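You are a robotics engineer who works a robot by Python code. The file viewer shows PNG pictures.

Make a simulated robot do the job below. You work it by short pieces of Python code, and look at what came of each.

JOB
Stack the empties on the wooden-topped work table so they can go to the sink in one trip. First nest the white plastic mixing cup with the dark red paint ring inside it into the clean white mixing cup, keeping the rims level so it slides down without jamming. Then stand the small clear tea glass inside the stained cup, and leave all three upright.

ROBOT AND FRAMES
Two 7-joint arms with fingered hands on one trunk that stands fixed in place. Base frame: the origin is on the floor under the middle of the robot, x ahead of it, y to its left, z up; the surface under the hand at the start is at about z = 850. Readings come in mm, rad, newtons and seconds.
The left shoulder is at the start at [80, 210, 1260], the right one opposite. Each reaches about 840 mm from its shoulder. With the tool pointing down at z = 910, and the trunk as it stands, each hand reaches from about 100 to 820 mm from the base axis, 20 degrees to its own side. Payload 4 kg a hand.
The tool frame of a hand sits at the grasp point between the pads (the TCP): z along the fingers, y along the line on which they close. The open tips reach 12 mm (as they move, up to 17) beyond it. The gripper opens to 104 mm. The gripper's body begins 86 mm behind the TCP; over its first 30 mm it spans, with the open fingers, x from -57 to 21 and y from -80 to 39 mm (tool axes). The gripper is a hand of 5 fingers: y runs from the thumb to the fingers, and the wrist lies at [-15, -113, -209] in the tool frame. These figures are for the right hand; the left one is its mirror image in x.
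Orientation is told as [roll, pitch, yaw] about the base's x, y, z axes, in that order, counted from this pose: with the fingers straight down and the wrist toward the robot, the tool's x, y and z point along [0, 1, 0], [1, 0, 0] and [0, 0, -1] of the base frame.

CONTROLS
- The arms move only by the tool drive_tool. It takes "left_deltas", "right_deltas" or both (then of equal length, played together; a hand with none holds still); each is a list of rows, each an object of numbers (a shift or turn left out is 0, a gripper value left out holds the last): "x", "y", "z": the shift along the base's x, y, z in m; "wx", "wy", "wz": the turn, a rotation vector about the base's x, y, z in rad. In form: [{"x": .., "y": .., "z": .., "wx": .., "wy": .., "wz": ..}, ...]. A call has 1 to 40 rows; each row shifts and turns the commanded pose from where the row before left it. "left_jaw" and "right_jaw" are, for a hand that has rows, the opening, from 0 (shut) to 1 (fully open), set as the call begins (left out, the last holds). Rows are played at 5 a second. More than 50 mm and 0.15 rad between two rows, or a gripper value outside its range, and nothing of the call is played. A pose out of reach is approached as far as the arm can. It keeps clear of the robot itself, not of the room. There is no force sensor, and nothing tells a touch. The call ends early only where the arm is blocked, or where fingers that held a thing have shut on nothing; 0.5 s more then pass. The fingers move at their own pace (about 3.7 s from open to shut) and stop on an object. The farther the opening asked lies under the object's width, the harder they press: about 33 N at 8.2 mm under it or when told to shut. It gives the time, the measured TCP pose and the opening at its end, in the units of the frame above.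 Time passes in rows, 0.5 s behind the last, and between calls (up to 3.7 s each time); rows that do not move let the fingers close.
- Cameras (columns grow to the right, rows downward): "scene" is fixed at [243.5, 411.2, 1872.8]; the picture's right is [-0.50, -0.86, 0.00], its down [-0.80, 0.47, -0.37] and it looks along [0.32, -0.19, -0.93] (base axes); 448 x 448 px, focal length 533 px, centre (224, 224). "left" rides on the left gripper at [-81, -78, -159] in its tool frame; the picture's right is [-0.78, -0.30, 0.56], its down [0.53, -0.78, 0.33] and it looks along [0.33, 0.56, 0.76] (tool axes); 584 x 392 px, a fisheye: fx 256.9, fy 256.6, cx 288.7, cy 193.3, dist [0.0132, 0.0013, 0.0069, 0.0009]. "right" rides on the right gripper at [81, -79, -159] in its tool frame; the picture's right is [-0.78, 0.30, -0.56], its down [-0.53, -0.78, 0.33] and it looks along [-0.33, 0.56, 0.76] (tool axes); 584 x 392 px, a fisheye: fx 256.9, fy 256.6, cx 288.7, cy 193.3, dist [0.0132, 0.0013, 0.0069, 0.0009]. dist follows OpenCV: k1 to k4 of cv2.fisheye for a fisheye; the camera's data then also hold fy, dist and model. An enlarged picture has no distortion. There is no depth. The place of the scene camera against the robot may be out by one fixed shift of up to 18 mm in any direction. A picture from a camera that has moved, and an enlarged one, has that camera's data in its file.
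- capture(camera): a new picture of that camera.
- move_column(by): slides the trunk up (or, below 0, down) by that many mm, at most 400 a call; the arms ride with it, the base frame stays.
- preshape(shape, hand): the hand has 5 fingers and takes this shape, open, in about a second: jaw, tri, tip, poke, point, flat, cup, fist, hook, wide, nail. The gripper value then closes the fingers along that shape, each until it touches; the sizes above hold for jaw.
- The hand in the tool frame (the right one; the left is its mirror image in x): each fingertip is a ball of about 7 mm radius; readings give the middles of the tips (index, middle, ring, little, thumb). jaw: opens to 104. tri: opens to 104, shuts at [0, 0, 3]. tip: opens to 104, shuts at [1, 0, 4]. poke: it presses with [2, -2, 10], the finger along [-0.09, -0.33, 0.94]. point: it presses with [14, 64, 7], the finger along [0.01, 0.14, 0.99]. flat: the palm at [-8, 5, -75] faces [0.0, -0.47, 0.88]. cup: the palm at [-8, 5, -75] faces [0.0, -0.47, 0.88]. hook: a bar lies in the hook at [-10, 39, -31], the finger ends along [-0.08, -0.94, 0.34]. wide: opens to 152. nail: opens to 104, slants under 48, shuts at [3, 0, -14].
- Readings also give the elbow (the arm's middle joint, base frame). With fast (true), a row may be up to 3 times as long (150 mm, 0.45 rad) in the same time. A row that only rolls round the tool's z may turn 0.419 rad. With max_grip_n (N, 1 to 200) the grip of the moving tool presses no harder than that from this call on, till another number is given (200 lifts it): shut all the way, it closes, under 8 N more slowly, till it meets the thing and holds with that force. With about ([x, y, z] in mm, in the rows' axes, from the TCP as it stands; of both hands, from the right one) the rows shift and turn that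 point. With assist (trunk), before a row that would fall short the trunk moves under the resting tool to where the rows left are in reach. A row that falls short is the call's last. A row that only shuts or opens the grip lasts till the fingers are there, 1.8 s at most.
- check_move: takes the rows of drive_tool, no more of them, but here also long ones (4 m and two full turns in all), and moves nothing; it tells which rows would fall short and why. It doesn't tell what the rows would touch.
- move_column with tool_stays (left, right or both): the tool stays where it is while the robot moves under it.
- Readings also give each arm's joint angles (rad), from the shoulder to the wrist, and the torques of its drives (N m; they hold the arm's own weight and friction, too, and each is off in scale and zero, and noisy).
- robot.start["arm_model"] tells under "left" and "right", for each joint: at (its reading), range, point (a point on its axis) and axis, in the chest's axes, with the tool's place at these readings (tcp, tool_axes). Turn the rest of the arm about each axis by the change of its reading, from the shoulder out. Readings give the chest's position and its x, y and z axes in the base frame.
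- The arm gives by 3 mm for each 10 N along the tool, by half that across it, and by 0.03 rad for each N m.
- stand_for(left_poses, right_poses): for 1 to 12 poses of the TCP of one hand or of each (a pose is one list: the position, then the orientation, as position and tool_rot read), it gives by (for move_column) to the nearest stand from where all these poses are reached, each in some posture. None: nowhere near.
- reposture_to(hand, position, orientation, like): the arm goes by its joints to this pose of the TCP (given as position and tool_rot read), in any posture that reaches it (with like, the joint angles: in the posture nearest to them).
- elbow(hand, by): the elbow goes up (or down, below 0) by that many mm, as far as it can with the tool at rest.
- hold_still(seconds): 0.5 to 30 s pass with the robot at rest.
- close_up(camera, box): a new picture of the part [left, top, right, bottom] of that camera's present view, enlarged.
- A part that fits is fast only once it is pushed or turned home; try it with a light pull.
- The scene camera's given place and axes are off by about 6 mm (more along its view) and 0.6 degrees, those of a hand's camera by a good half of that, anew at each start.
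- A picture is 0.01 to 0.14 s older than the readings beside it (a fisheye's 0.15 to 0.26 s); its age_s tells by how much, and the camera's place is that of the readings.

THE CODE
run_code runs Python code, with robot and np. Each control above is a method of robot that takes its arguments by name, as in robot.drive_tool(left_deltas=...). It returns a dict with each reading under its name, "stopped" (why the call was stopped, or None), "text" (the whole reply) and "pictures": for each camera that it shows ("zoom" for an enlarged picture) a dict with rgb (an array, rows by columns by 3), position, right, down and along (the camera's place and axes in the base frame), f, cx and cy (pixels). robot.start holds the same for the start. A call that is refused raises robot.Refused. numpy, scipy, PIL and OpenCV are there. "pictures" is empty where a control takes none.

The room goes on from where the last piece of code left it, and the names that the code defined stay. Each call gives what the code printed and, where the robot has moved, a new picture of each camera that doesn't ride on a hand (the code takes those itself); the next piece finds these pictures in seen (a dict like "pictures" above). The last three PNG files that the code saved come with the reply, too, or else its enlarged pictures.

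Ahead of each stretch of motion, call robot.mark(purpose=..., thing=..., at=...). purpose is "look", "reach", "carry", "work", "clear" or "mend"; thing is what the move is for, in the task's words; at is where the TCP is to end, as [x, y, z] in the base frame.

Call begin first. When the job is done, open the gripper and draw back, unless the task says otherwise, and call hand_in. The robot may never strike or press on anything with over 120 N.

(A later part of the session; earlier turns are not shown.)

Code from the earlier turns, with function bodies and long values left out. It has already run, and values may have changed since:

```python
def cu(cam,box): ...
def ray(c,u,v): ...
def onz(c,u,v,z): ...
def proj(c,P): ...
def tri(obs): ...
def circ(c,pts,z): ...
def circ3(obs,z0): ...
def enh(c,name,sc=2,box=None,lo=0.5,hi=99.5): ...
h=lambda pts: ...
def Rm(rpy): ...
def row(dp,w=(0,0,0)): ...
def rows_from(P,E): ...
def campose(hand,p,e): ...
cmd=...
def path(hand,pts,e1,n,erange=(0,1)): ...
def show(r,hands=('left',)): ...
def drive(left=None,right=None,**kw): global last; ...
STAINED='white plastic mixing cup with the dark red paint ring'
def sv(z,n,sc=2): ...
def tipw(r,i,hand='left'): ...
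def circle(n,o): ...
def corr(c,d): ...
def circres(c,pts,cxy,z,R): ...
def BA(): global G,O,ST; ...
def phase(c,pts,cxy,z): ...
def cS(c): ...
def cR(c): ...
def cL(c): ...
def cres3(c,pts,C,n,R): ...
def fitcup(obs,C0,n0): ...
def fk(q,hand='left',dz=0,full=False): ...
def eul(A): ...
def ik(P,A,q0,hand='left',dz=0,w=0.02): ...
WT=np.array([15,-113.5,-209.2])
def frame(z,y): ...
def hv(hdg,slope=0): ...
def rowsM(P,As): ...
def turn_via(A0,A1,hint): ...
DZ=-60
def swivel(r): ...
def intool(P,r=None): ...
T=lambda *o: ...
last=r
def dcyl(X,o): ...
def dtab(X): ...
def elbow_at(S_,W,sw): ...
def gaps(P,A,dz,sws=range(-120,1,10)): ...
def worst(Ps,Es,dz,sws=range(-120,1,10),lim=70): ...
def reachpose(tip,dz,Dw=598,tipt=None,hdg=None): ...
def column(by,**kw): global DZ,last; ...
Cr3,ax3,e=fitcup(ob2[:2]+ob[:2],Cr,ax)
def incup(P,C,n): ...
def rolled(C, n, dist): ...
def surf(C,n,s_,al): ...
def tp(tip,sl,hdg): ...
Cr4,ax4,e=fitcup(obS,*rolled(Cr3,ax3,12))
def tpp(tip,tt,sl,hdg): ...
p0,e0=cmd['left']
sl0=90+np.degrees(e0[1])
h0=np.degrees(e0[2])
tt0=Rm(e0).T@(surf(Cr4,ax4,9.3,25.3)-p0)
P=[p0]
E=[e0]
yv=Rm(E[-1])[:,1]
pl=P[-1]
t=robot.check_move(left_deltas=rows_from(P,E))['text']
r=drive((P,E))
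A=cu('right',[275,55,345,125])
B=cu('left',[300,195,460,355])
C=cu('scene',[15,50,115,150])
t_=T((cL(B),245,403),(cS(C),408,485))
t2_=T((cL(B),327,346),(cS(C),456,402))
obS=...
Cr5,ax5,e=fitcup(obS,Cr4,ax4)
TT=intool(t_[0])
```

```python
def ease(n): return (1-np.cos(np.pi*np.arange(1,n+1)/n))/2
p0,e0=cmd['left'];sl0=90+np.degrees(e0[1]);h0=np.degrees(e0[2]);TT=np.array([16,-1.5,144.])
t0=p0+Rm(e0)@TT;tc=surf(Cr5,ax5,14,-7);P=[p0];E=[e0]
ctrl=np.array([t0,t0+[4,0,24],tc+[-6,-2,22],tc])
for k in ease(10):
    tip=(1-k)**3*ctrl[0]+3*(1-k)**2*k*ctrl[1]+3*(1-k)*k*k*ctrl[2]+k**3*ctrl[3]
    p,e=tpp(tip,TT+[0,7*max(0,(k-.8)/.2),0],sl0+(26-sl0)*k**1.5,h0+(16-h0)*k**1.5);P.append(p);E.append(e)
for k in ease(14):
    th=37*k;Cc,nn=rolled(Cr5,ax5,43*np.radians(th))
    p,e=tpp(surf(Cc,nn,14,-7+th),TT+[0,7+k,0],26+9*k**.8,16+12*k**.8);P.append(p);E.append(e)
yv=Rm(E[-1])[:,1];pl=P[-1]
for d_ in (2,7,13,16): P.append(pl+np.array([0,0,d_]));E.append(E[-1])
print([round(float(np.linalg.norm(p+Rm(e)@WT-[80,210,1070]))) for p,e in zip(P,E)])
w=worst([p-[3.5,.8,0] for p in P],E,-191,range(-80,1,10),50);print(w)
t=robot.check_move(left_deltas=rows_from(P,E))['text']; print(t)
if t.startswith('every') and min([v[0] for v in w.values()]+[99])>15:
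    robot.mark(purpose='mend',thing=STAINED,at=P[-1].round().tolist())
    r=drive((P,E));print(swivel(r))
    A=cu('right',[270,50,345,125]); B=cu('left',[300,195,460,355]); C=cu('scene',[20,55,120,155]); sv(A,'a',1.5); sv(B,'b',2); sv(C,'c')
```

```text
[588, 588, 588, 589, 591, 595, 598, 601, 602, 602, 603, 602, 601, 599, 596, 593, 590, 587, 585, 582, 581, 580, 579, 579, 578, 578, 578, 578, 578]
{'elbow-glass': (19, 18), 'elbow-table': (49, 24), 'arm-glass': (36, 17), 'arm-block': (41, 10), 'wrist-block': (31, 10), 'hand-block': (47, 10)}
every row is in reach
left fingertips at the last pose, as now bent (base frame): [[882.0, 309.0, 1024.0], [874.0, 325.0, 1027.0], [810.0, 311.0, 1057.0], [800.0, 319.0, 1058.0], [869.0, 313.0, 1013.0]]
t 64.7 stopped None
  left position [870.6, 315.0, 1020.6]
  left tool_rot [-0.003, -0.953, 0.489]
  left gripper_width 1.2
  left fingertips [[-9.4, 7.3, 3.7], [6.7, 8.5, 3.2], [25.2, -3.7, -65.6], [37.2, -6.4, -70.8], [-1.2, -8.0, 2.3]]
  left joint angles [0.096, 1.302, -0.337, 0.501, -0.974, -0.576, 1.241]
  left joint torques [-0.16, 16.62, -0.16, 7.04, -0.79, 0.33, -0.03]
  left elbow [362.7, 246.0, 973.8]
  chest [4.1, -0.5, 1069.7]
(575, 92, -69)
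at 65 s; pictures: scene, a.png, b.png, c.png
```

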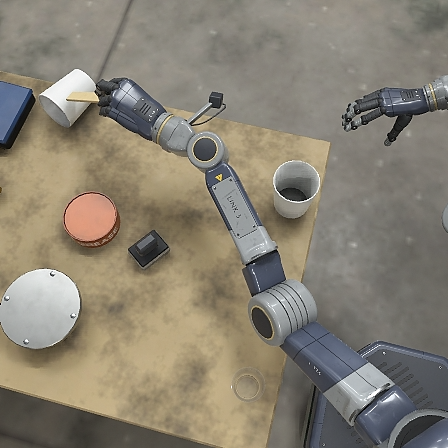

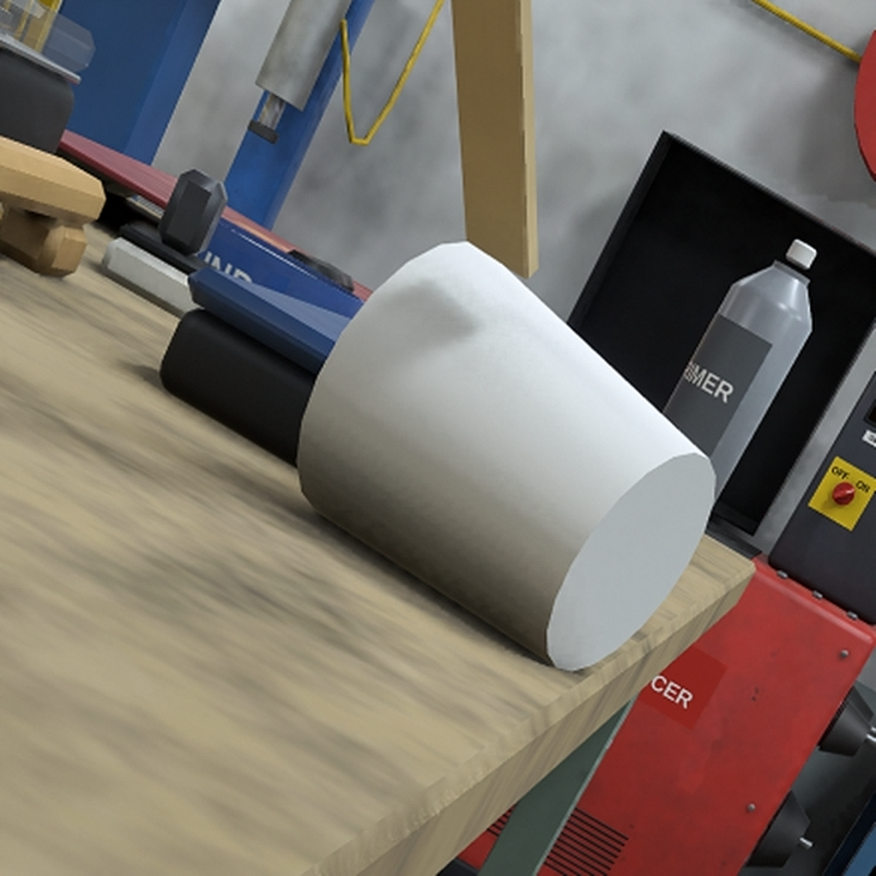

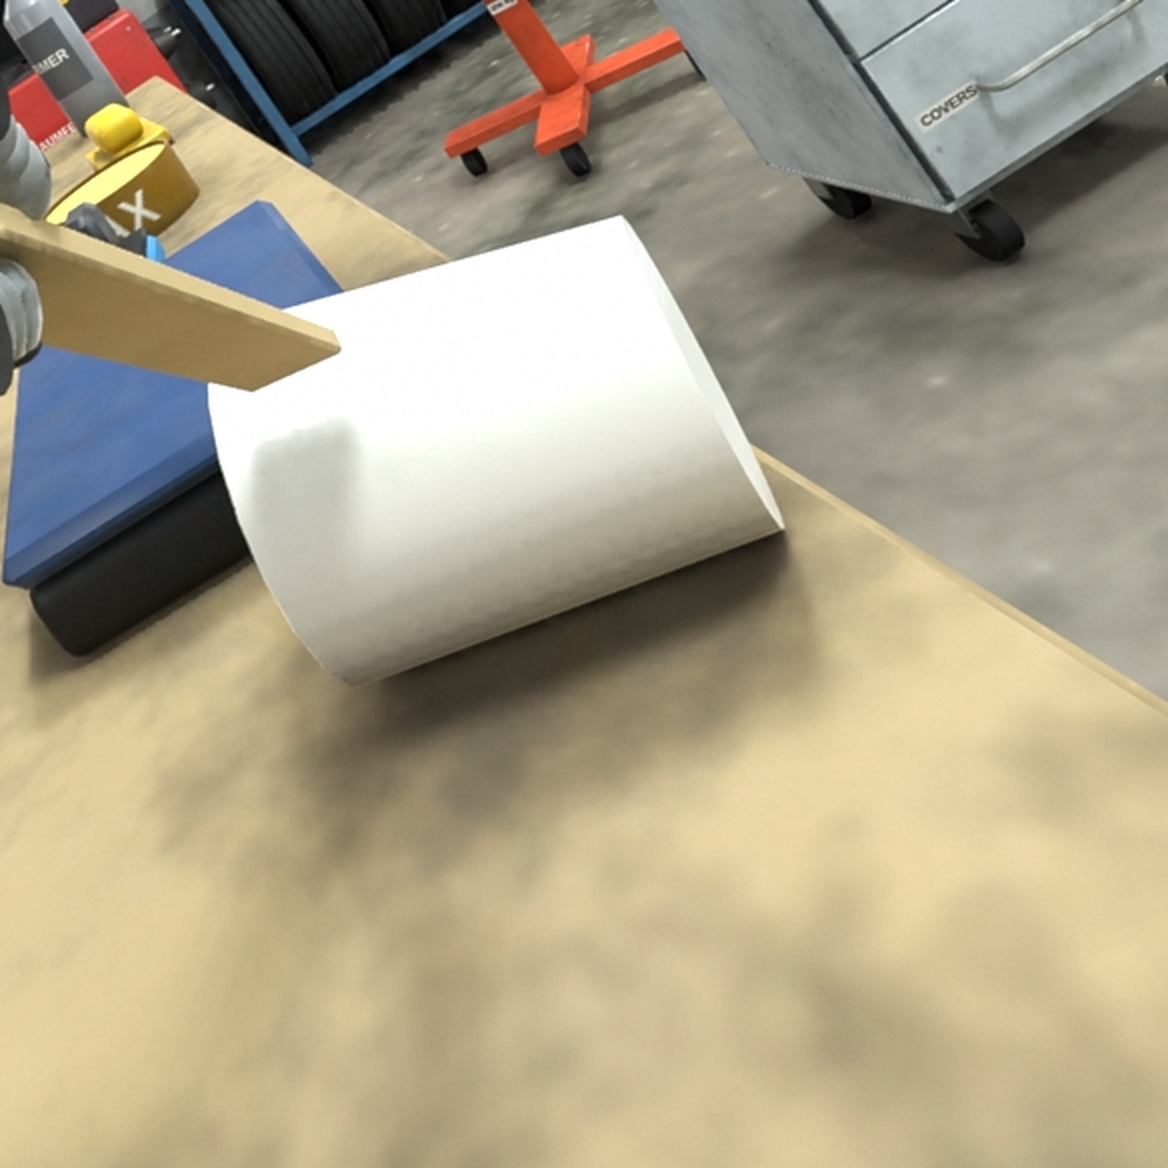

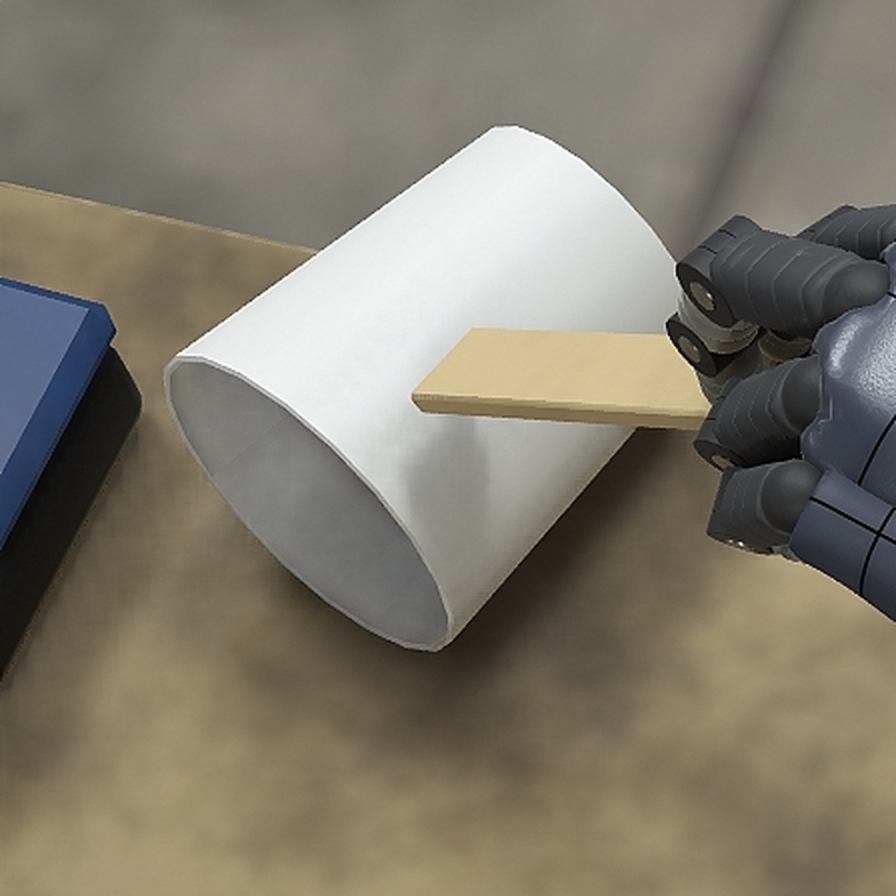

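```python
t_=T((cL(B),254,391),(cS(C),423,412));print(t_,intool(t_[0]))
t2_=T((cL(B),334,332),(cS(C),471,329));print(t2_,intool(t2_[0]))
obS=[(cS(C),'rim',h([(176,356),(164,371),(168,400),(185,440),(213,484),(250,530),(295,575),(340,610),(380,636),(413,649),(438,651),(454,636),(450,605),(432,564),(402,517),(365,472),(323,431),(280,396),(237,370),(202,357)])),(cS(C),'base',h([(495,127),(517,126),(547,138),(585,163),(620,195),(652,231),(675,265)])),
(cL(B),'rim',h([(208,395),(216,450),(230,500),(250,550),(275,602),(303,643),(330,672),(352,686)])),(cL(B),'base',h([(622,215),(640,238),(668,285),(702,345),(735,412),(765,475),(785,527)]))]
Cr6,ax6,e=fitcup(obS,*rolled(Cr5,ax5,24));print(Cr6.round(1),ax6.round(3),e,np.linalg.norm(Cr6-Cr5))
TT=np.array([14,1.0,144.])
def plan_stroke(Cc0,n0,dz,over,slA,hA,slB,hB,alEnd=27,s_=16,press=6.5,nst=20,napp=10):
    p0=cmd['left'][0]+[0,0,dz-DZ];e0=cmd['left'][1];sl0=90+np.degrees(e0[1]);h0=np.degrees(e0[2])
    ttp=TT+[0,press,0];tilt=np.degrees(np.arctan2(ttp[1]+2,140))
    def pt(o): return ttp-np.array([0.015,(ttp[1]+2)/140,1])*o
    a0=-(slA-tilt);thT=np.degrees(over/43)+alEnd-a0
    pc,ec=tpp(surf(Cc0,n0,s_,a0),pt(over),slA,hA);tc=pc+Rm(ec)@TT;t0=p0+Rm(e0)@TT
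    top=surf(Cc0,n0,s_,0)[2]
    ctrl=np.array([t0,np.r_[(t0*.7+tc*.3)[:2],top+19],np.r_[tc[:2]+[3,1],top+24],tc]);P=[p0];E=[e0]
    for k in ease(napp):
        tip=(1-k)**3*ctrl[0]+3*(1-k)**2*k*ctrl[1]+3*(1-k)*k*k*ctrl[2]+k**3*ctrl[3];kk=min(1,k*1.25)
        p,e=tpp(tip,TT,sl0+(slA-sl0)*kk,h0+(hA-h0)*kk);P.append(p);E.append(e)
    print('approach gaps',[min(incup(p+Rm(e)@(TT-[0,0,o]),Cc0,n0)['gap'] for o in range(0,100,4)) for p,e in zip(P,E)])
    for k in ease(nst):
        th=thT*k;Cc,nn=rolled(Cc0,n0,43*np.radians(th));sl=slA+(slB-slA)*k**.8;hg=hA+(hB-hA)*k**.8
        at=a0-np.degrees(over/43)+th;atan=-(sl-tilt)
        if at<atan: p,e=tpp(surf(Cc,nn,s_,atan),pt(43*np.radians(atan-at)),sl,hg)
        else: p,e=tpp(surf(Cc,nn,s_,at),ttp,sl,hg)
        P.append(p);E.append(e)
    pl=P[-1]
    for d_ in (2,7,13,16): P.append(pl+np.array([0,0,d_]));E.append(E[-1])
    print('roll',43*np.radians(thT),[round(float(np.linalg.norm(p+Rm(e)@WT-[80,210,1260+dz]))) for p,e in zip(P,E)])
    w=worst([p-[3.5,.8,0] for p in P],E,dz-1,range(-90,1,10),50);print(w)
    return P,E
s1=plan_stroke(Cr6,ax6,-190,9,28,22,42,38)
s2=plan_stroke(Cr6,ax6,-170,6,29,22,42,38)
```

```text
(array([968.23678812, 381.95935816, 938.64914549]), [0.7, 0.7]) [ 13.7   1.3 143.3]
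(array([980.87833285, 363.18907807, 941.63484332]), [0.5, 0.5]) [ -8.8   5.1 143.6]
[992.4 414.9 894. ] [-0.404  0.911  0.082] 0.6058891000344786 21.660978540464537
approach gaps [13.6, 13.9, 14.3, 14.8, 15.1, 14.9, 13.0, 8.5, 2.3, -3.5, -5.9]
roll 47.36364584804867 [578, 578, 579, 582, 588, 595, 601, 605, 609, 610, 610, 610, 610, 609, 607, 606, 604, 602, 600, 598, 597, 595, 594, 594, 593, 593, 592, 592, 592, 592, 592, 592, 592, 593, 593]
{'elbow-glass': (28, 1), 'arm-glass': (44, 0)}
approach gaps [30.9, 30.1, 27.7, 24.4, 20.8, 17.4, 13.6, 8.4, 1.9, -3.8, -6.1]
roll 45.11413742640623 [578, 578, 579, 583, 588, 595, 602, 606, 610, 611, 611, 611, 611, 610, 608, 607, 605, 603, 602, 600, 598, 597, 596, 595, 595, 594, 594, 594, 594, 594, 594, 594, 594, 594, 594]
{'elbow-glass': (40, 2)}
at 65 s; pictures: none, as the robot has not moved
```

```python
P,E=plan_stroke(Cr6,ax6,-190,4.5,26.5,17,40,35,alEnd=29,nst=18)
w=worst([p-[3.5,.8,0] for p in P],E,-191,range(-90,1,10),50)
t=robot.check_move(left_deltas=rows_from(P,E))['text']; print(t)
mx=max(np.linalg.norm(p+Rm(e)@WT-[80,210,1070]) for p,e in zip(P,E))
if t.startswith('every') and min([v[0] for v in w.values()]+[99])>15 and mx<604.8:
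    robot.mark(purpose='mend',thing=STAINED,at=P[-1].round().tolist())
    r=drive((P,E));print(swivel(r))
    A=cu('right',[260,45,340,125]); B=cu('left',[300,195,460,355]); C=cu('scene',[30,60,130,160]); sv(A,'a',1.5); sv(B,'b',2); sv(C,'c')
```

```text
approach gaps [13.6, 13.9, 14.5, 15.2, 15.5, 15.1, 12.8, 8.1, 1.7, -3.9, -6.2]
roll 43.23889163722746 [578, 577, 577, 578, 580, 585, 590, 594, 597, 598, 598, 598, 597, 595, 593, 591, 588, 586, 583, 582, 580, 579, 579, 578, 578, 578, 579, 579, 579, 579, 579, 579, 579]
{'elbow-glass': (14, 7), 'arm-glass': (32, 7), 'arm-block': (42, 10), 'wrist-block': (33, 10), 'hand-block': (49, 10)}
every row is in reach
left fingertips at the last pose, as now bent (base frame): [[867.0, 285.0, 1036.0], [857.0, 299.0, 1037.0], [798.0, 279.0, 1073.0], [787.0, 286.0, 1074.0], [854.0, 286.0, 1025.0]]
at 65 s; pictures: scene
```

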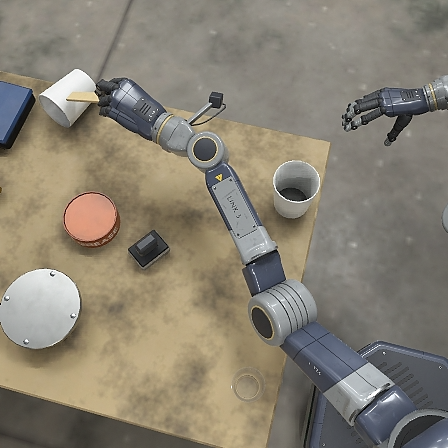

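```python
P,E=plan_stroke(Cr6,ax6,-190,6,27.5,19.5,41,36,alEnd=28,nst=18)
w=worst([p-[3.5,.8,0] for p in P],E,-191,range(-90,1,10),50)
t=robot.check_move(left_deltas=rows_from(P,E))['text']; print(t)
mx=max(np.linalg.norm(p+Rm(e)@WT-[80,210,1070]) for p,e in zip(P,E))
if t.startswith('every') and min([v[0] for v in w.values()]+[99])>15 and mx<604.8:
    robot.mark(purpose='mend',thing=STAINED,at=P[-1].round().tolist())
    r=drive((P,E));print(swivel(r))
    A=cu('right',[260,45,340,125]); B=cu('left',[300,195,460,355]); C=cu('scene',[30,60,130,160]); sv(A,'a',1.5); sv(B,'b',2); sv(C,'c')
```

```text
approach gaps [13.6, 13.9, 14.5, 15.0, 15.4, 15.0, 12.8, 8.2, 1.9, -3.8, -6.1]
roll 44.73889163722745 [578, 578, 578, 580, 584, 589, 595, 599, 602, 603, 603, 603, 602, 601, 599, 597, 594, 592, 590, 588, 587, 586, 585, 584, 584, 584, 584, 584, 584, 584, 584, 584, 584]
{'elbow-glass': (25, 3), 'arm-glass': (42, 3), 'wrist-block': (49, 10)}
every row is in reach
left fingertips at the last pose, as now bent (base frame): [[870.0, 284.0, 1038.0], [860.0, 298.0, 1039.0], [801.0, 277.0, 1076.0], [790.0, 284.0, 1078.0], [856.0, 285.0, 1027.0]]
t 71.4 stopped None
  left position [857.0, 287.5, 1034.4]
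  left tool_rot [0.005, -0.855, 0.628]
  left gripper_width 0.9
  left fingertips [[-9.2, 6.8, 3.8], [7.7, 8.0, 2.7], [25.2, -3.7, -65.6], [37.2, -6.4, -70.8], [0.4, -8.5, 2.9]]
  left joint angles [-0.031, 1.408, -0.26, 0.405, -0.984, -0.819, 1.182]
  left joint torques [-0.09, 16.9, -0.87, 6.75, -1.02, 0.44, -0.04]
  left elbow [371.0, 208.3, 1003.7]
  chest [4.1, -0.7, 1070.5]
(583, 78, -73)
at 71 s; pictures: scene, a.png, b.png, c.png
```

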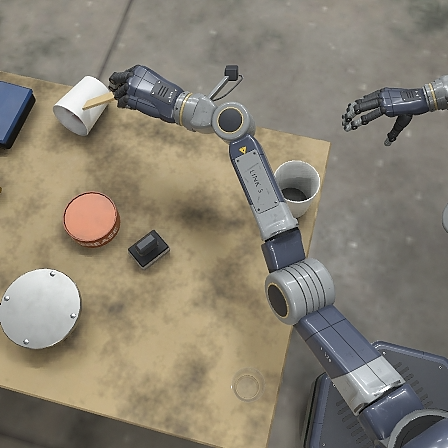

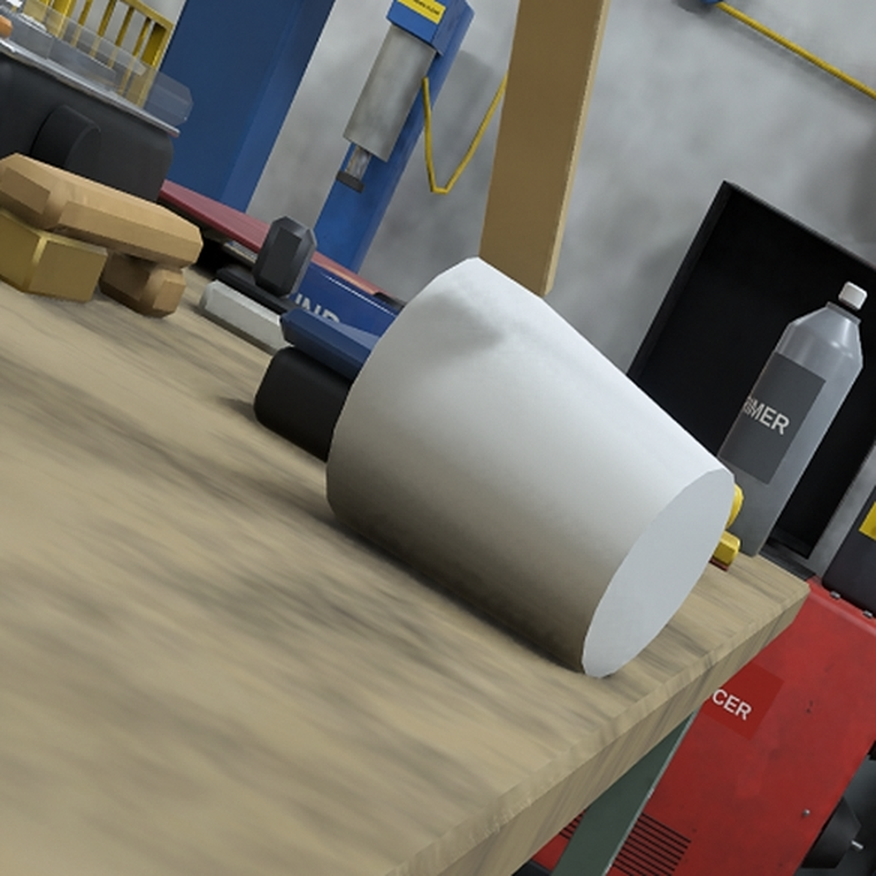

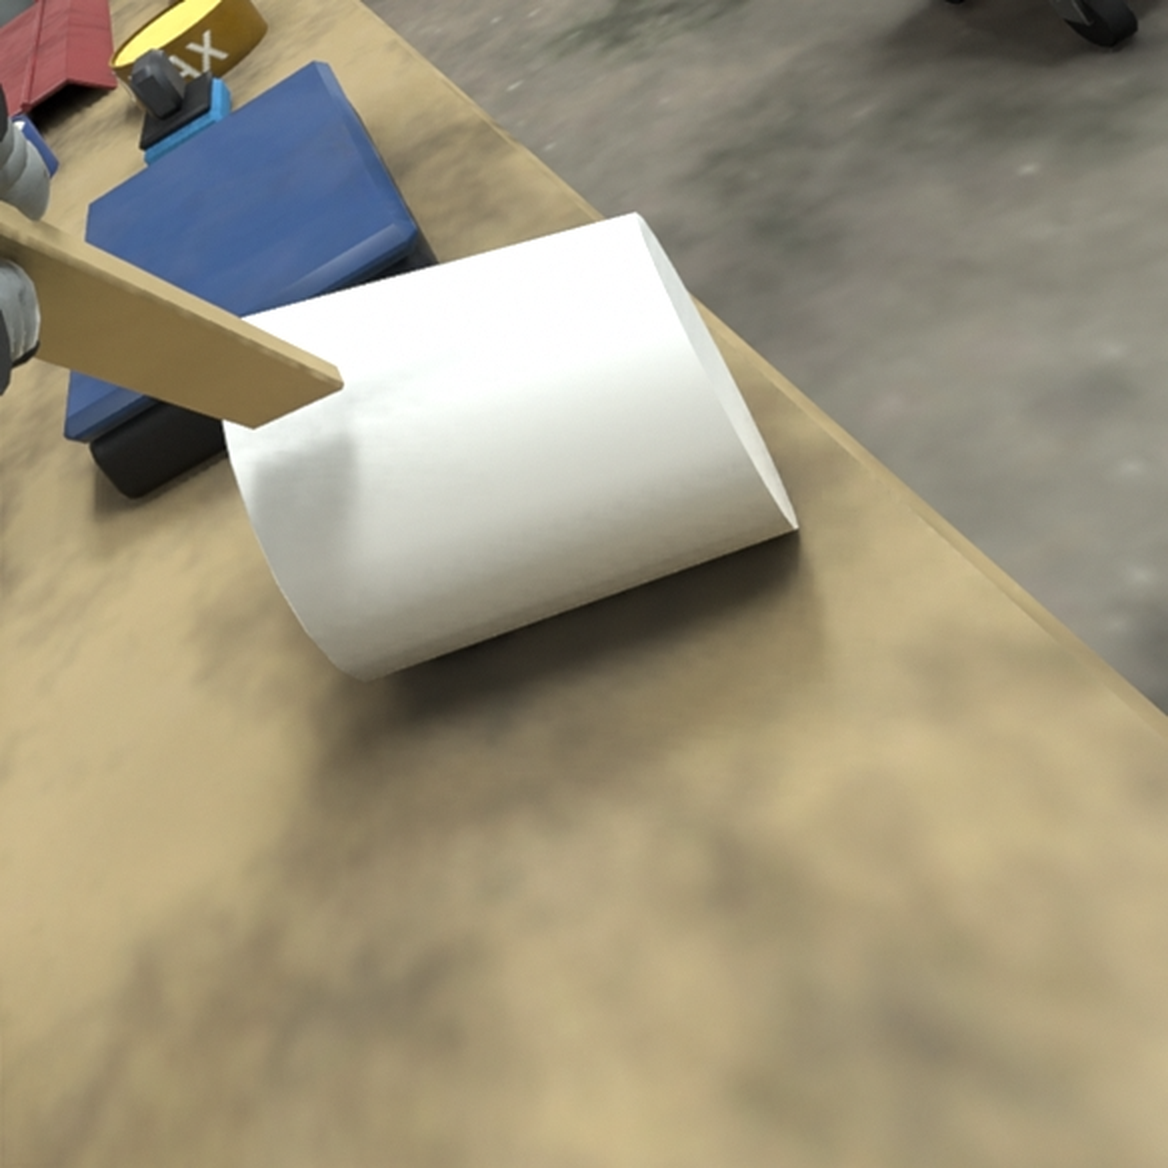

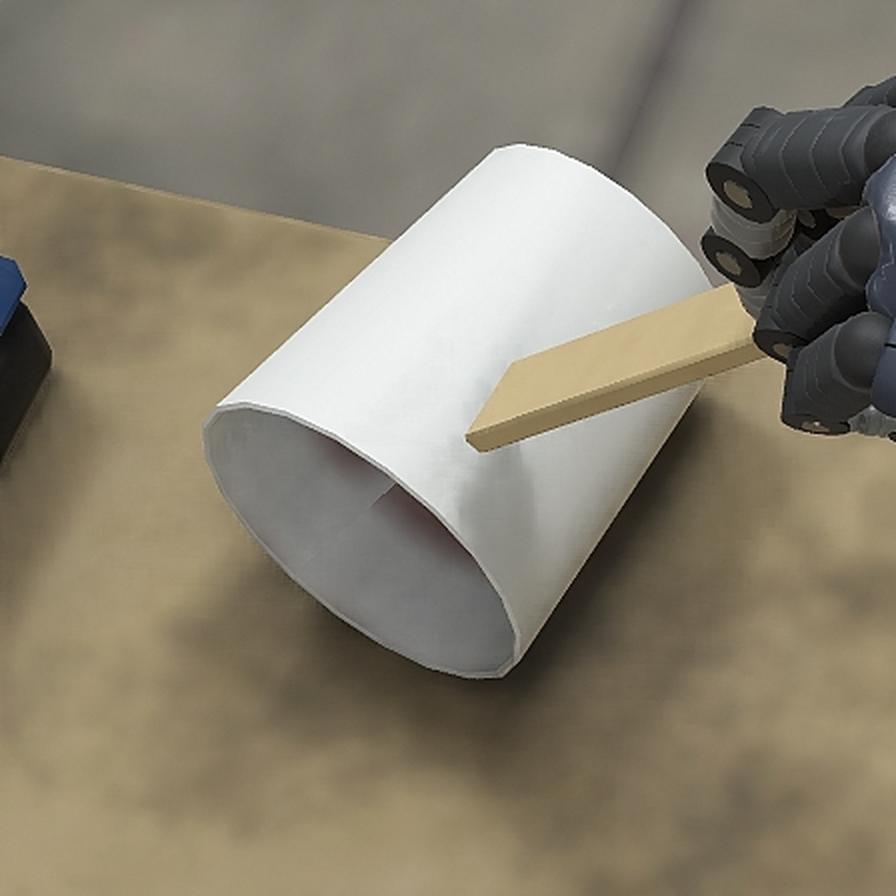

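```python
t_=T((cL(B),255,429),(cS(C),482,451));print(t_,intool(t_[0]))
t2_=T((cL(B),336,365),(cS(C),512,361));print(t2_,intool(t2_[0]))
obS=[(cS(C),'rim',h([(218,407),(202,428),(205,457),(221,494),(250,536),(288,577),(333,614),(380,646),(425,669),(468,679),(500,678),(519,663),(521,636),(509,598),(484,556),(446,513),(398,472),(345,440),(295,417),(250,403)])),(cS(C),'base',h([(496,151),(518,144),(553,149),(592,166),(632,192),(668,225),(698,262)])),
(cL(B),'rim',h([(224,435),(238,485),(258,540),(283,592),(310,636),(338,668),(366,681)])),(cL(B),'base',h([(638,213),(655,235),(684,282),(718,342),(750,408),(780,472),(799,527)]))]
Cr7,ax7,e=fitcup(obS,*rolled(Cr6,ax6,44));print(Cr7.round(1),ax7.round(3),e,np.linalg.norm(Cr7-Cr6),np.degrees(np.arctan2(ax7[1],ax7[0])))
Gp=cu('left',[265,200,375,310]); sv(Gp,'a',1.5)
TT=np.array([14,-4.0,144.])
s1=plan_stroke(Cr7,ax7,-110,24,32,24,44,33,press=10,alEnd=28)
s2=plan_stroke(Cr7,ax7,-90,23,33,23,44,31,press=10,alEnd=28)
```

```text
(array([930.88549717, 362.11678818, 936.47569639]), [0.1, 0.1]) [ 16.3  -5.9 142.5]
(array([947.41589455, 346.06559167, 939.39172543]), [0.1, 0.1]) [ -6.4  -1.1 143.5]
[954.7 394.8 892.2] [-0.512  0.855  0.081] 0.8063247183623492 42.71132772675962 120.9365243795574
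approach gaps [86.8, 82.0, 69.1, 52.3, 36.2, 24.2, 16.5, 10.1, 1.9, -5.6, -8.6]
roll 66.57502105798432 [584, 583, 582, 582, 585, 590, 596, 600, 606, 608, 609, 608, 607, 604, 600, 596, 591, 585, 579, 574, 568, 562, 557, 553, 549, 546, 543, 541, 540, 539, 539, 538, 538, 537, 537]
{'elbow-glass': (39, 28)}
approach gaps [106.1, 99.9, 83.5, 62.1, 41.8, 26.6, 17.0, 10.0, 1.8, -5.7, -8.7]
roll 66.32551263634188 [584, 583, 582, 582, 586, 591, 597, 602, 608, 611, 612, 611, 609, 606, 602, 597, 592, 586, 580, 573, 567, 561, 555, 550, 546, 542, 539, 537, 535, 534, 534, 534, 533, 532, 532]
{'elbow-glass': (38, 29)}
at 71 s; pictures: a.png
```

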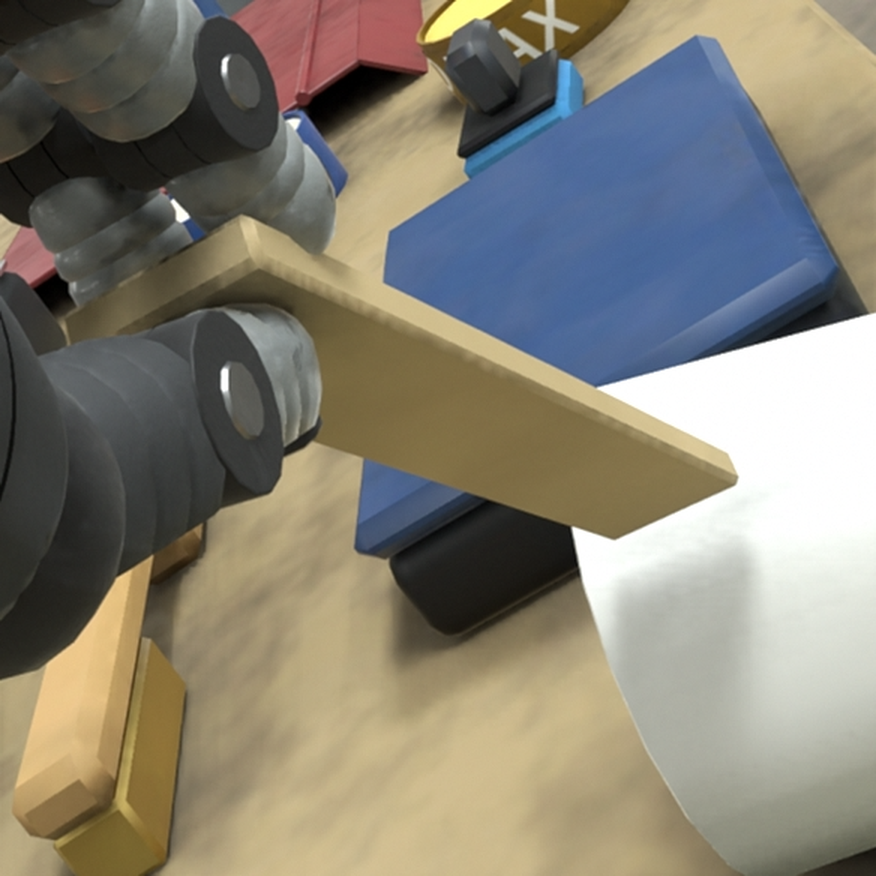

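```python
def sync():
    for h_ in cmd: cmd[h_]=[np.array(last[h_+'_position'],float),np.array(last[h_+'_tool_rot'],float)]
args=dict(over=24,slA=30,hA=22,slB=44,hB=34,press=10,alEnd=28.5,s_=19)
P,E=plan_stroke(Cr7,ax7,-130,**args)
w=worst([p-[3.5,.8,0] for p in P],E,-131,range(-90,1,10),50);mx=max(np.linalg.norm(p+Rm(e)@WT-[80,210,1130]) for p,e in zip(P,E))
if min([v[0] for v in w.values()]+[99])>15 and mx<604.5:
    robot.mark(purpose='mend',thing=STAINED,at=P[-1].round().tolist())
    column(60);sync()
    P,E=plan_stroke(Cr7,ax7,-130,**args)
    t=robot.check_move(left_deltas=rows_from(P,E))['text']; print(t)
    if t.startswith('every'):
        r=drive((P,E));print(swivel(r))
        A=cu('right',[240,65,325,150]); B=cu('left',[300,195,460,355]); C=cu('scene',[55,70,155,170]); sv(A,'a',1.5); sv(B,'b',2); sv(C,'c')
```

```text
approach gaps [67.7, 64.2, 54.9, 42.5, 30.6, 21.8, 15.8, 10.0, 1.8, -5.6, -8.7]
roll 65.44928369044798 [584, 583, 581, 579, 581, 584, 589, 593, 598, 601, 601, 601, 599, 597, 593, 589, 584, 579, 574, 569, 565, 560, 557, 553, 550, 548, 546, 545, 544, 543, 543, 543, 543, 542, 542]
{'elbow-glass': (35, 19)}
t 72.7 stopped None
  left position [858.6, 286.9, 1094.6]
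  left tool_rot [0.007, -0.852, 0.625]
  left gripper_width 0.9
  left fingertips [[-9.2, 6.8, 3.8], [7.7, 8.0, 2.7], [25.2, -3.7, -65.6], [37.2, -6.4, -70.8], [0.4, -8.5, 2.9]]
  left joint angles [-0.035, 1.401, -0.236, 0.414, -1.005, -0.815, 1.175]
  left joint torques [0.12, 16.52, -0.8, 6.58, -1.11, 0.53, -0.05]
  left elbow [374.0, 205.1, 1061.2]
  chest [5.3, -0.4, 1131.9]
approach gaps [67.5, 64.0, 54.8, 42.4, 30.5, 21.6, 15.6, 9.9, 1.8, -5.6, -8.7]
roll 65.44928369044798 [585, 582, 580, 579, 580, 584, 588, 592, 598, 601, 601, 601, 599, 597, 593, 589, 584, 579, 574, 569, 565, 560, 557, 553, 550, 548, 546, 545, 544, 543, 543, 543, 543, 542, 542]
{'elbow-glass': (35, 19)}
every row is in reach
left fingertips at the last pose, as now bent (base frame): [[826.0, 252.0, 1043.0], [817.0, 266.0, 1044.0], [759.0, 248.0, 1084.0], [748.0, 255.0, 1086.0], [812.0, 253.0, 1033.0]]
t 80.6 stopped None
  left position [814.9, 255.6, 1041.1]
  left tool_rot [-0.001, -0.798, 0.597]
  left gripper_width 0.1
  left fingertips [[-8.8, 5.4, 4.1], [9.8, 7.5, 4.7], [25.2, -3.7, -65.6], [37.2, -6.4, -70.8], [1.8, -8.9, 2.6]]
  left joint angles [-0.045, 1.138, -0.225, 0.796, -0.904, -0.923, 1.026]
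  left joint torques [-0.26, 15.41, -0.59, 6.63, -1.18, 0.68, 0.01]
  left elbow [346.6, 199.3, 989.0]
  chest [4.9, -0.5, 1131.9]
(542, 132, -79)
at 81 s; pictures: scene, a.png, b.png, c.png
```

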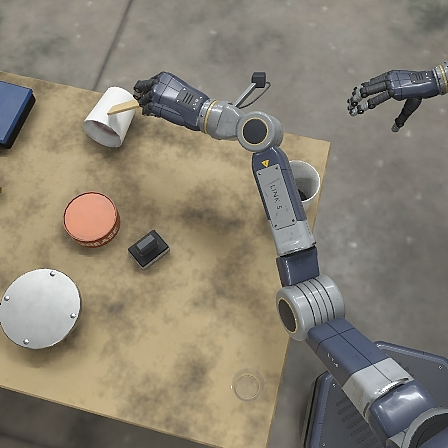

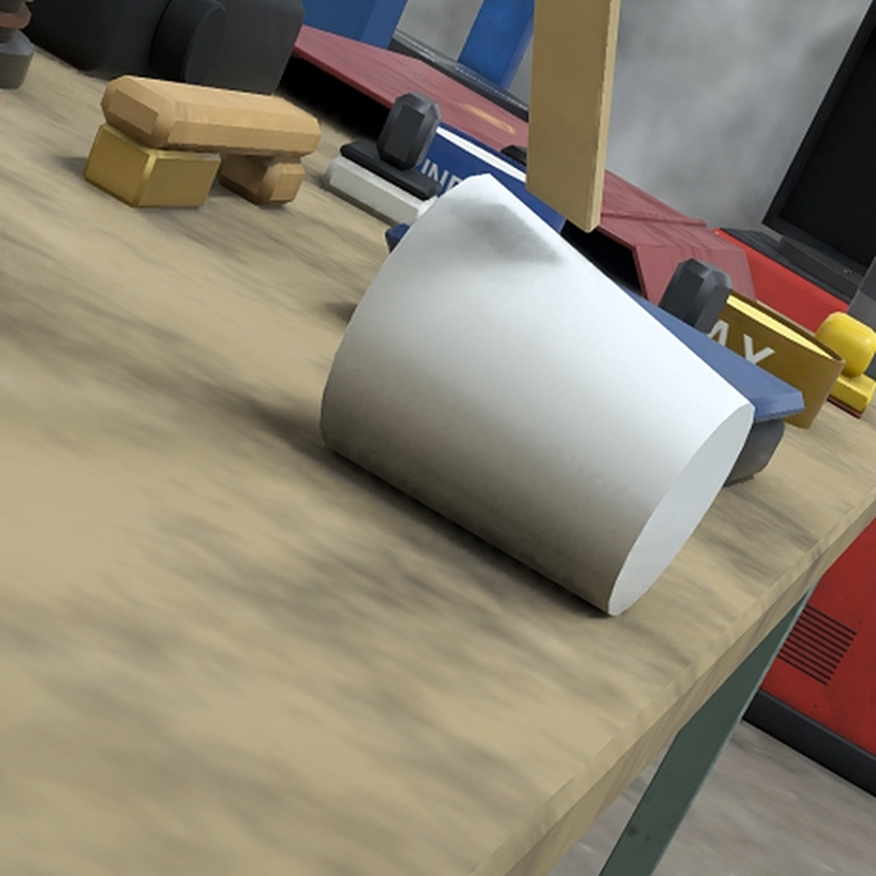

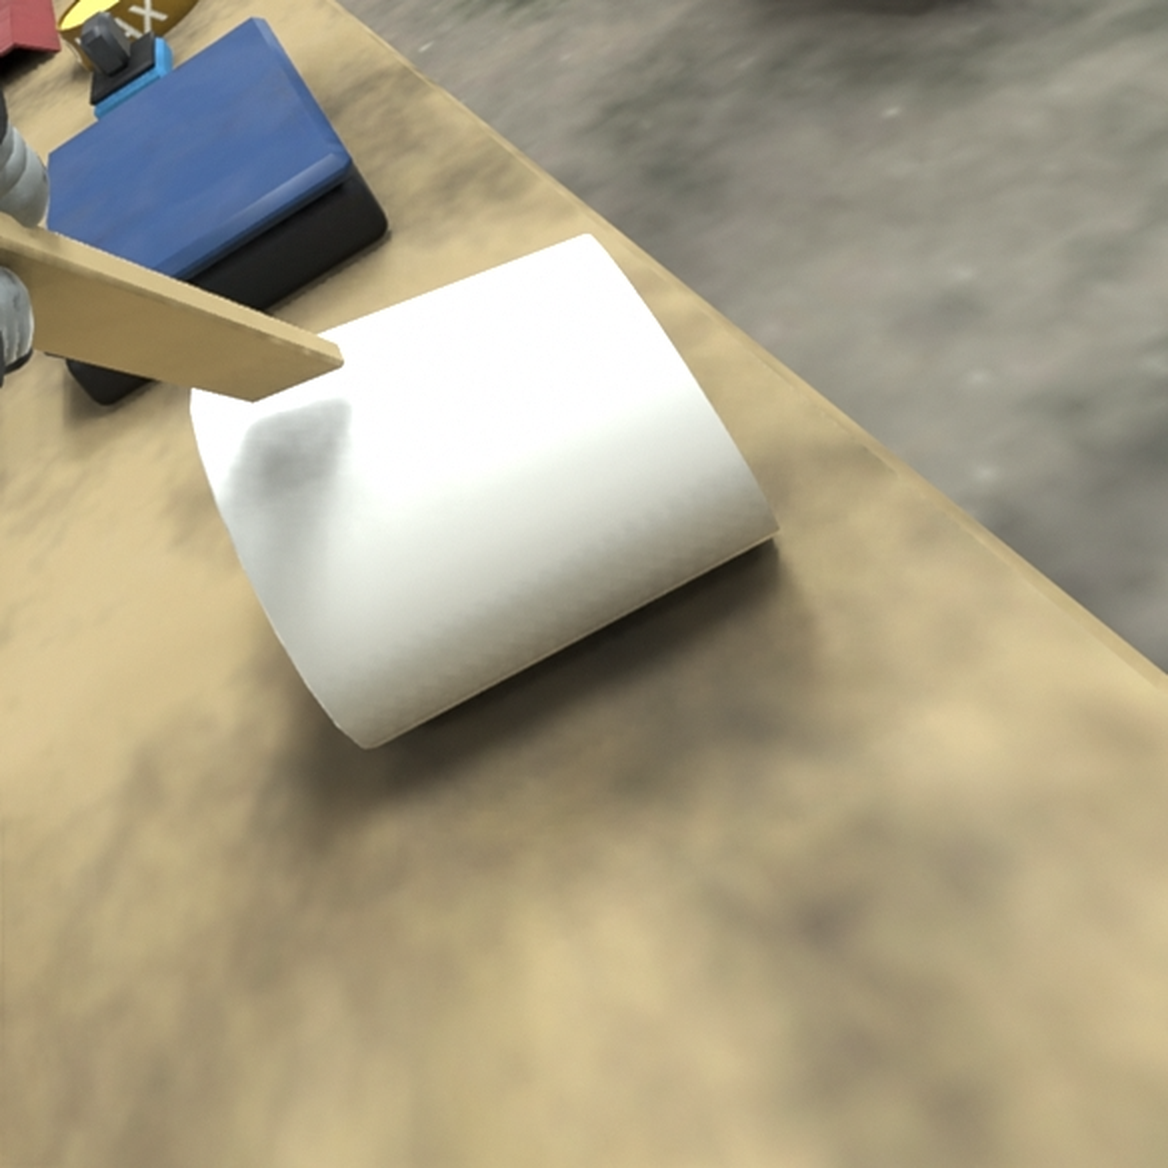

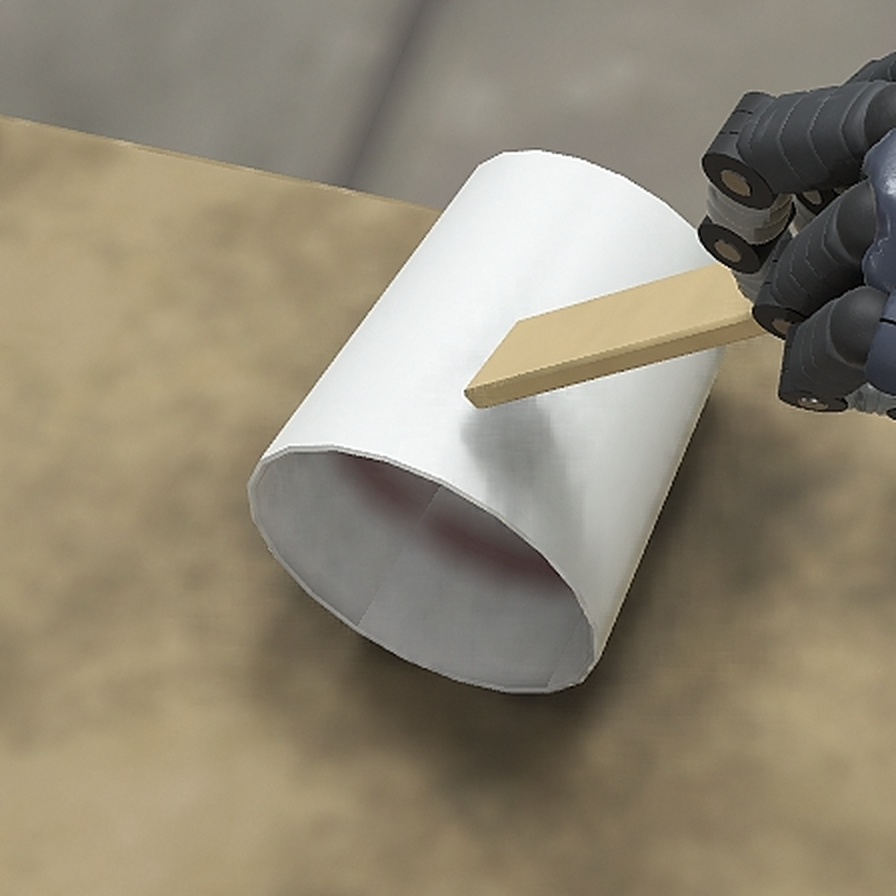

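```python
C_=cu('scene',[55,70,155,170]);print('change',np.abs(C_['rgb'].astype(float)-C['rgb']).mean())
t_=T((cL(B),254,402),(cS(C),481,408));print(t_,intool(t_[0]))
t2_=T((cL(B),337,344),(cS(C),518,321));print(t2_,intool(t2_[0]))
obS=[(cS(C),'rim',h([(262,459),(248,485),(251,517),(270,554),(306,594),(354,630),(404,660),(455,681),(505,693),(548,694),(582,685),(599,663),(597,630),(582,596),(549,556),(500,516),(445,483),(387,459),(332,447),(289,445)])),(cS(C),'base',h([(480,165),(503,152),(536,149),(574,156),(614,173),(654,197),(690,227)])),
(cL(B),'rim',h([(190,410),(200,455),(218,505),(243,568),(272,630),(303,685),(335,727),(360,746),(376,747)])),(cL(B),'base',h([(590,235),(612,258),(645,300),(684,358),(720,420),(752,478),(779,530)]))]
Cr8,ax8,e=fitcup(obS,*rolled(Cr7,ax7,70));print(Cr8.round(1),ax8.round(3),e,np.linalg.norm(Cr8-Cr7),np.degrees(np.arctan2(ax8[1],ax8[0])))
def pinchpose(Cc,n,beta,s_=12):
    sd=np.cross(n,[0,0,1]);sd/=np.linalg.norm(sd);u=np.cross(sd,n)
    y=sd*np.cos(0.088)+n*np.sin(0.088);g=-n*np.cos(0.088)+sd*np.sin(0.088)
    z=g*np.cos(np.radians(beta))-u*np.sin(np.radians(beta));A_=frame(z,y)
    return Cc-s_*n-(44-0.0885*s_)*sd-3.5*z,A_
for dist in (0,33,55,77,88):
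    Cc,nn=rolled(Cr8,ax8,dist)
    for beta in (25,35):
        p,A_=pinchpose(Cc,nn,beta);W=p+A_@WT
        print(dist,beta,p.round(),W.round(),[round(float(np.linalg.norm(W-[80,210,1261+dz]))) for dz in (0,-60)],worst([p],[eul(A_)],-30,range(-90,1,10),50))
```

```text
change 0.8040397799744898
(array([891.48459309, 323.78620258, 939.12251085]), [0.1, 0.1]) [ 13.5  -2.  144. ]
(array([906.78289322, 306.54144473, 941.0352765 ]), [0.0, 0.0]) [ -9.4   1.4 144.8]
[890.5 350.2 891.4] [-0.637  0.767  0.075] 0.5294768400011869 78.19419074946725 129.70812837412007
0 25 [863. 316. 892.] [648. 370. 981.] [654, 630] {'arm-block': (21, 0), 'wrist-block': (8, 0), 'wrist-tin': (49, 0), 'hand-block': (19, 0), 'hand-tin': (13, 0), 'hand-table': (33, 0)}
0 35 [863. 315. 893.] [ 661.  357. 1013.] [649, 628] {'wrist-block': (42, 0), 'hand-tin': (31, 0), 'hand-table': (48, 0)}
33 25 [840. 291. 892.] [622. 331. 981.] [622, 597] {'arm-block': (24, 0), 'wrist-block': (11, 0), 'hand-block': (19, 0), 'hand-tin': (30, 0), 'hand-table': (33, 0)}
33 35 [840. 291. 893.] [ 636.  319. 1013.] [618, 597] {'wrist-block': (46, 0), 'hand-block': (49, 0), 'hand-tin': (43, 0), 'hand-table': (48, 0)}
55 25 [825. 274. 892.] [606. 304. 981.] [603, 578] {'arm-block': (37, 0), 'wrist-block': (24, 0), 'hand-block': (28, 0), 'hand-tin': (46, 0), 'hand-table': (33, 0)}
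55 35 [826. 274. 893.] [ 620.  292. 1013.] [600, 578] {'hand-table': (48, 0)}
77 25 [812. 256. 892.] [591. 277. 981.] [587, 561] {'elbow-glass': (41, 0), 'wrist-block': (45, 0), 'hand-block': (42, 0), 'hand-table': (33, 0)}
77 35 [812. 256. 893.] [ 606.  265. 1013.] [584, 561] {'hand-table': (48, 0)}
88 25 [805. 247. 892.] [584. 262. 981.] [579, 553] {'elbow-glass': (34, 0), 'hand-table': (33, 0)}
88 35 [805. 247. 893.] [ 599.  252. 1013.] [577, 554] {'elbow-glass': (47, 0), 'hand-table': (48, 0)}
at 81 s; pictures: 203_zoom.png
```

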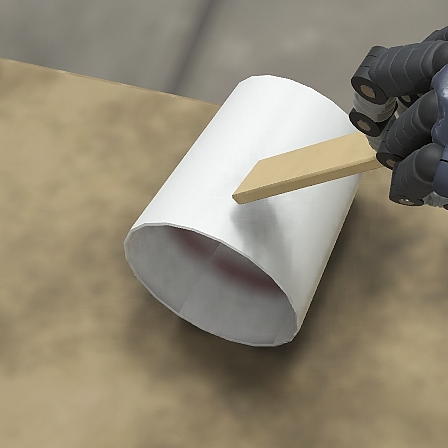

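```python
TT=np.array([13,-2.0,144.])
for dz,a_ in ((-130,dict(over=20,slA=36,hA=34,slB=52,hB=42)),(-90,dict(over=19,slA=37,hA=33,slB=50,hB=42)),(-70,dict(over=19,slA=37,hA=32,slB=48,hB=41))):
    s1=plan_stroke(Cr8+[0,0,1],ax8,dz,press=9,alEnd=28,s_=19,**a_);print(worst(*s1,dz,range(-100,1,10),80))
```

```text
approach gaps [7.4, 8.0, 9.7, 12.1, 14.6, 15.9, 14.5, 9.8, 2.3, -4.9, -7.7]
roll 65.27097383083922 [542, 542, 544, 546, 550, 556, 561, 565, 569, 570, 571, 571, 570, 569, 567, 565, 563, 561, 559, 557, 556, 554, 553, 552, 551, 550, 550, 550, 550, 550, 550, 550, 550, 550, 550]
{'elbow-glass': (44, 10), 'arm-clean': (31, 10), 'wrist-clean': (38, 10)}
{'elbow-glass': (50, 10), 'elbow-table': (72, 10), 'arm-glass': (69, 10), 'arm-clean': (30, 10), 'wrist-clean': (40, 10), 'hand-clean': (56, 10)}
approach gaps [45.8, 43.8, 38.6, 31.9, 25.7, 20.6, 15.7, 9.7, 2.1, -5.0, -7.8]
roll 65.02146540919678 [542, 543, 544, 547, 552, 558, 564, 569, 573, 575, 576, 575, 575, 573, 572, 569, 567, 564, 562, 559, 557, 555, 553, 551, 550, 549, 549, 548, 548, 548, 548, 548, 547, 547, 547]
{'arm-clean': (44, 10), 'wrist-clean': (45, 10)}
{'elbow-glass': (69, 7), 'arm-clean': (44, 10), 'wrist-clean': (47, 10), 'hand-clean': (63, 10)}
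approach gaps [65.4, 62.0, 53.2, 41.8, 31.2, 23.0, 16.5, 9.9, 2.1, -5.0, -7.8]
roll 65.02146540919678 [542, 543, 544, 547, 552, 558, 565, 570, 574, 576, 577, 577, 576, 575, 573, 570, 567, 564, 561, 558, 555, 552, 550, 548, 546, 545, 544, 544, 544, 543, 543, 543, 542, 542, 541]
{'arm-clean': (49, 10), 'wrist-clean': (46, 10)}
{'elbow-glass': (76, 7), 'arm-clean': (49, 10), 'wrist-clean': (48, 10), 'hand-clean': (64, 10)}
at 81 s; pictures: none, as the robot has not moved
```

```python
P,E=plan_stroke(Cr8+[0,0,1],ax8,-130,press=9,alEnd=28,s_=19,over=20,slA=37,hA=34,slB=52,hB=43,napp=8)
t=robot.check_move(left_deltas=rows_from(P,E))['text']; print(t)
if t.startswith('every'):
    robot.mark(purpose='mend',thing=STAINED,at=P[-1].round().tolist())
    r=drive((P,E));print(swivel(r))
    A=cu('right',[220,65,315,160]); B=cu('left',[300,195,460,355]); C=cu('scene',[80,80,180,180]); sv(A,'a',1.5); sv(B,'b',2); sv(C,'c')
```

```text
approach gaps [7.4, 8.3, 10.9, 14.0, 15.9, 13.5, 6.2, -3.4, -7.7]
roll 66.02146540919678 [542, 543, 545, 550, 557, 563, 568, 571, 572, 572, 571, 570, 569, 567, 565, 564, 562, 560, 559, 557, 556, 555, 555, 554, 554, 554, 554, 554, 554, 554, 554, 554, 554]
{'elbow-glass': (47, 8), 'arm-clean': (35, 8), 'wrist-clean': (44, 8)}
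every row is in reach
left fingertips at the last pose, as now bent (base frame): [[794.0, 199.0, 1055.0], [782.0, 214.0, 1056.0], [734.0, 189.0, 1104.0], [722.0, 195.0, 1107.0], [779.0, 198.0, 1047.0]]
t 87.3 stopped None
  left position [782.8, 199.8, 1054.7]
  left tool_rot [0.0, -0.659, 0.747]
  left gripper_width 0.1
  left fingertips [[-8.8, 6.7, 5.0], [9.3, 7.6, 3.4], [25.2, -3.7, -65.6], [37.2, -6.4, -70.8], [0.2, -7.8, 3.6]]
  left joint angles [-0.206, 1.26, -0.185, 0.712, -0.932, -1.244, 1.044]
  left joint torques [-0.66, 15.44, -0.82, 6.09, -1.34, 0.6, -0.06]
  left elbow [353.0, 156.6, 1024.5]
  chest [4.9, -0.8, 1131.9]
(553, 119, -80)
at 87 s; pictures: scene, a.png, b.png, c.png
```

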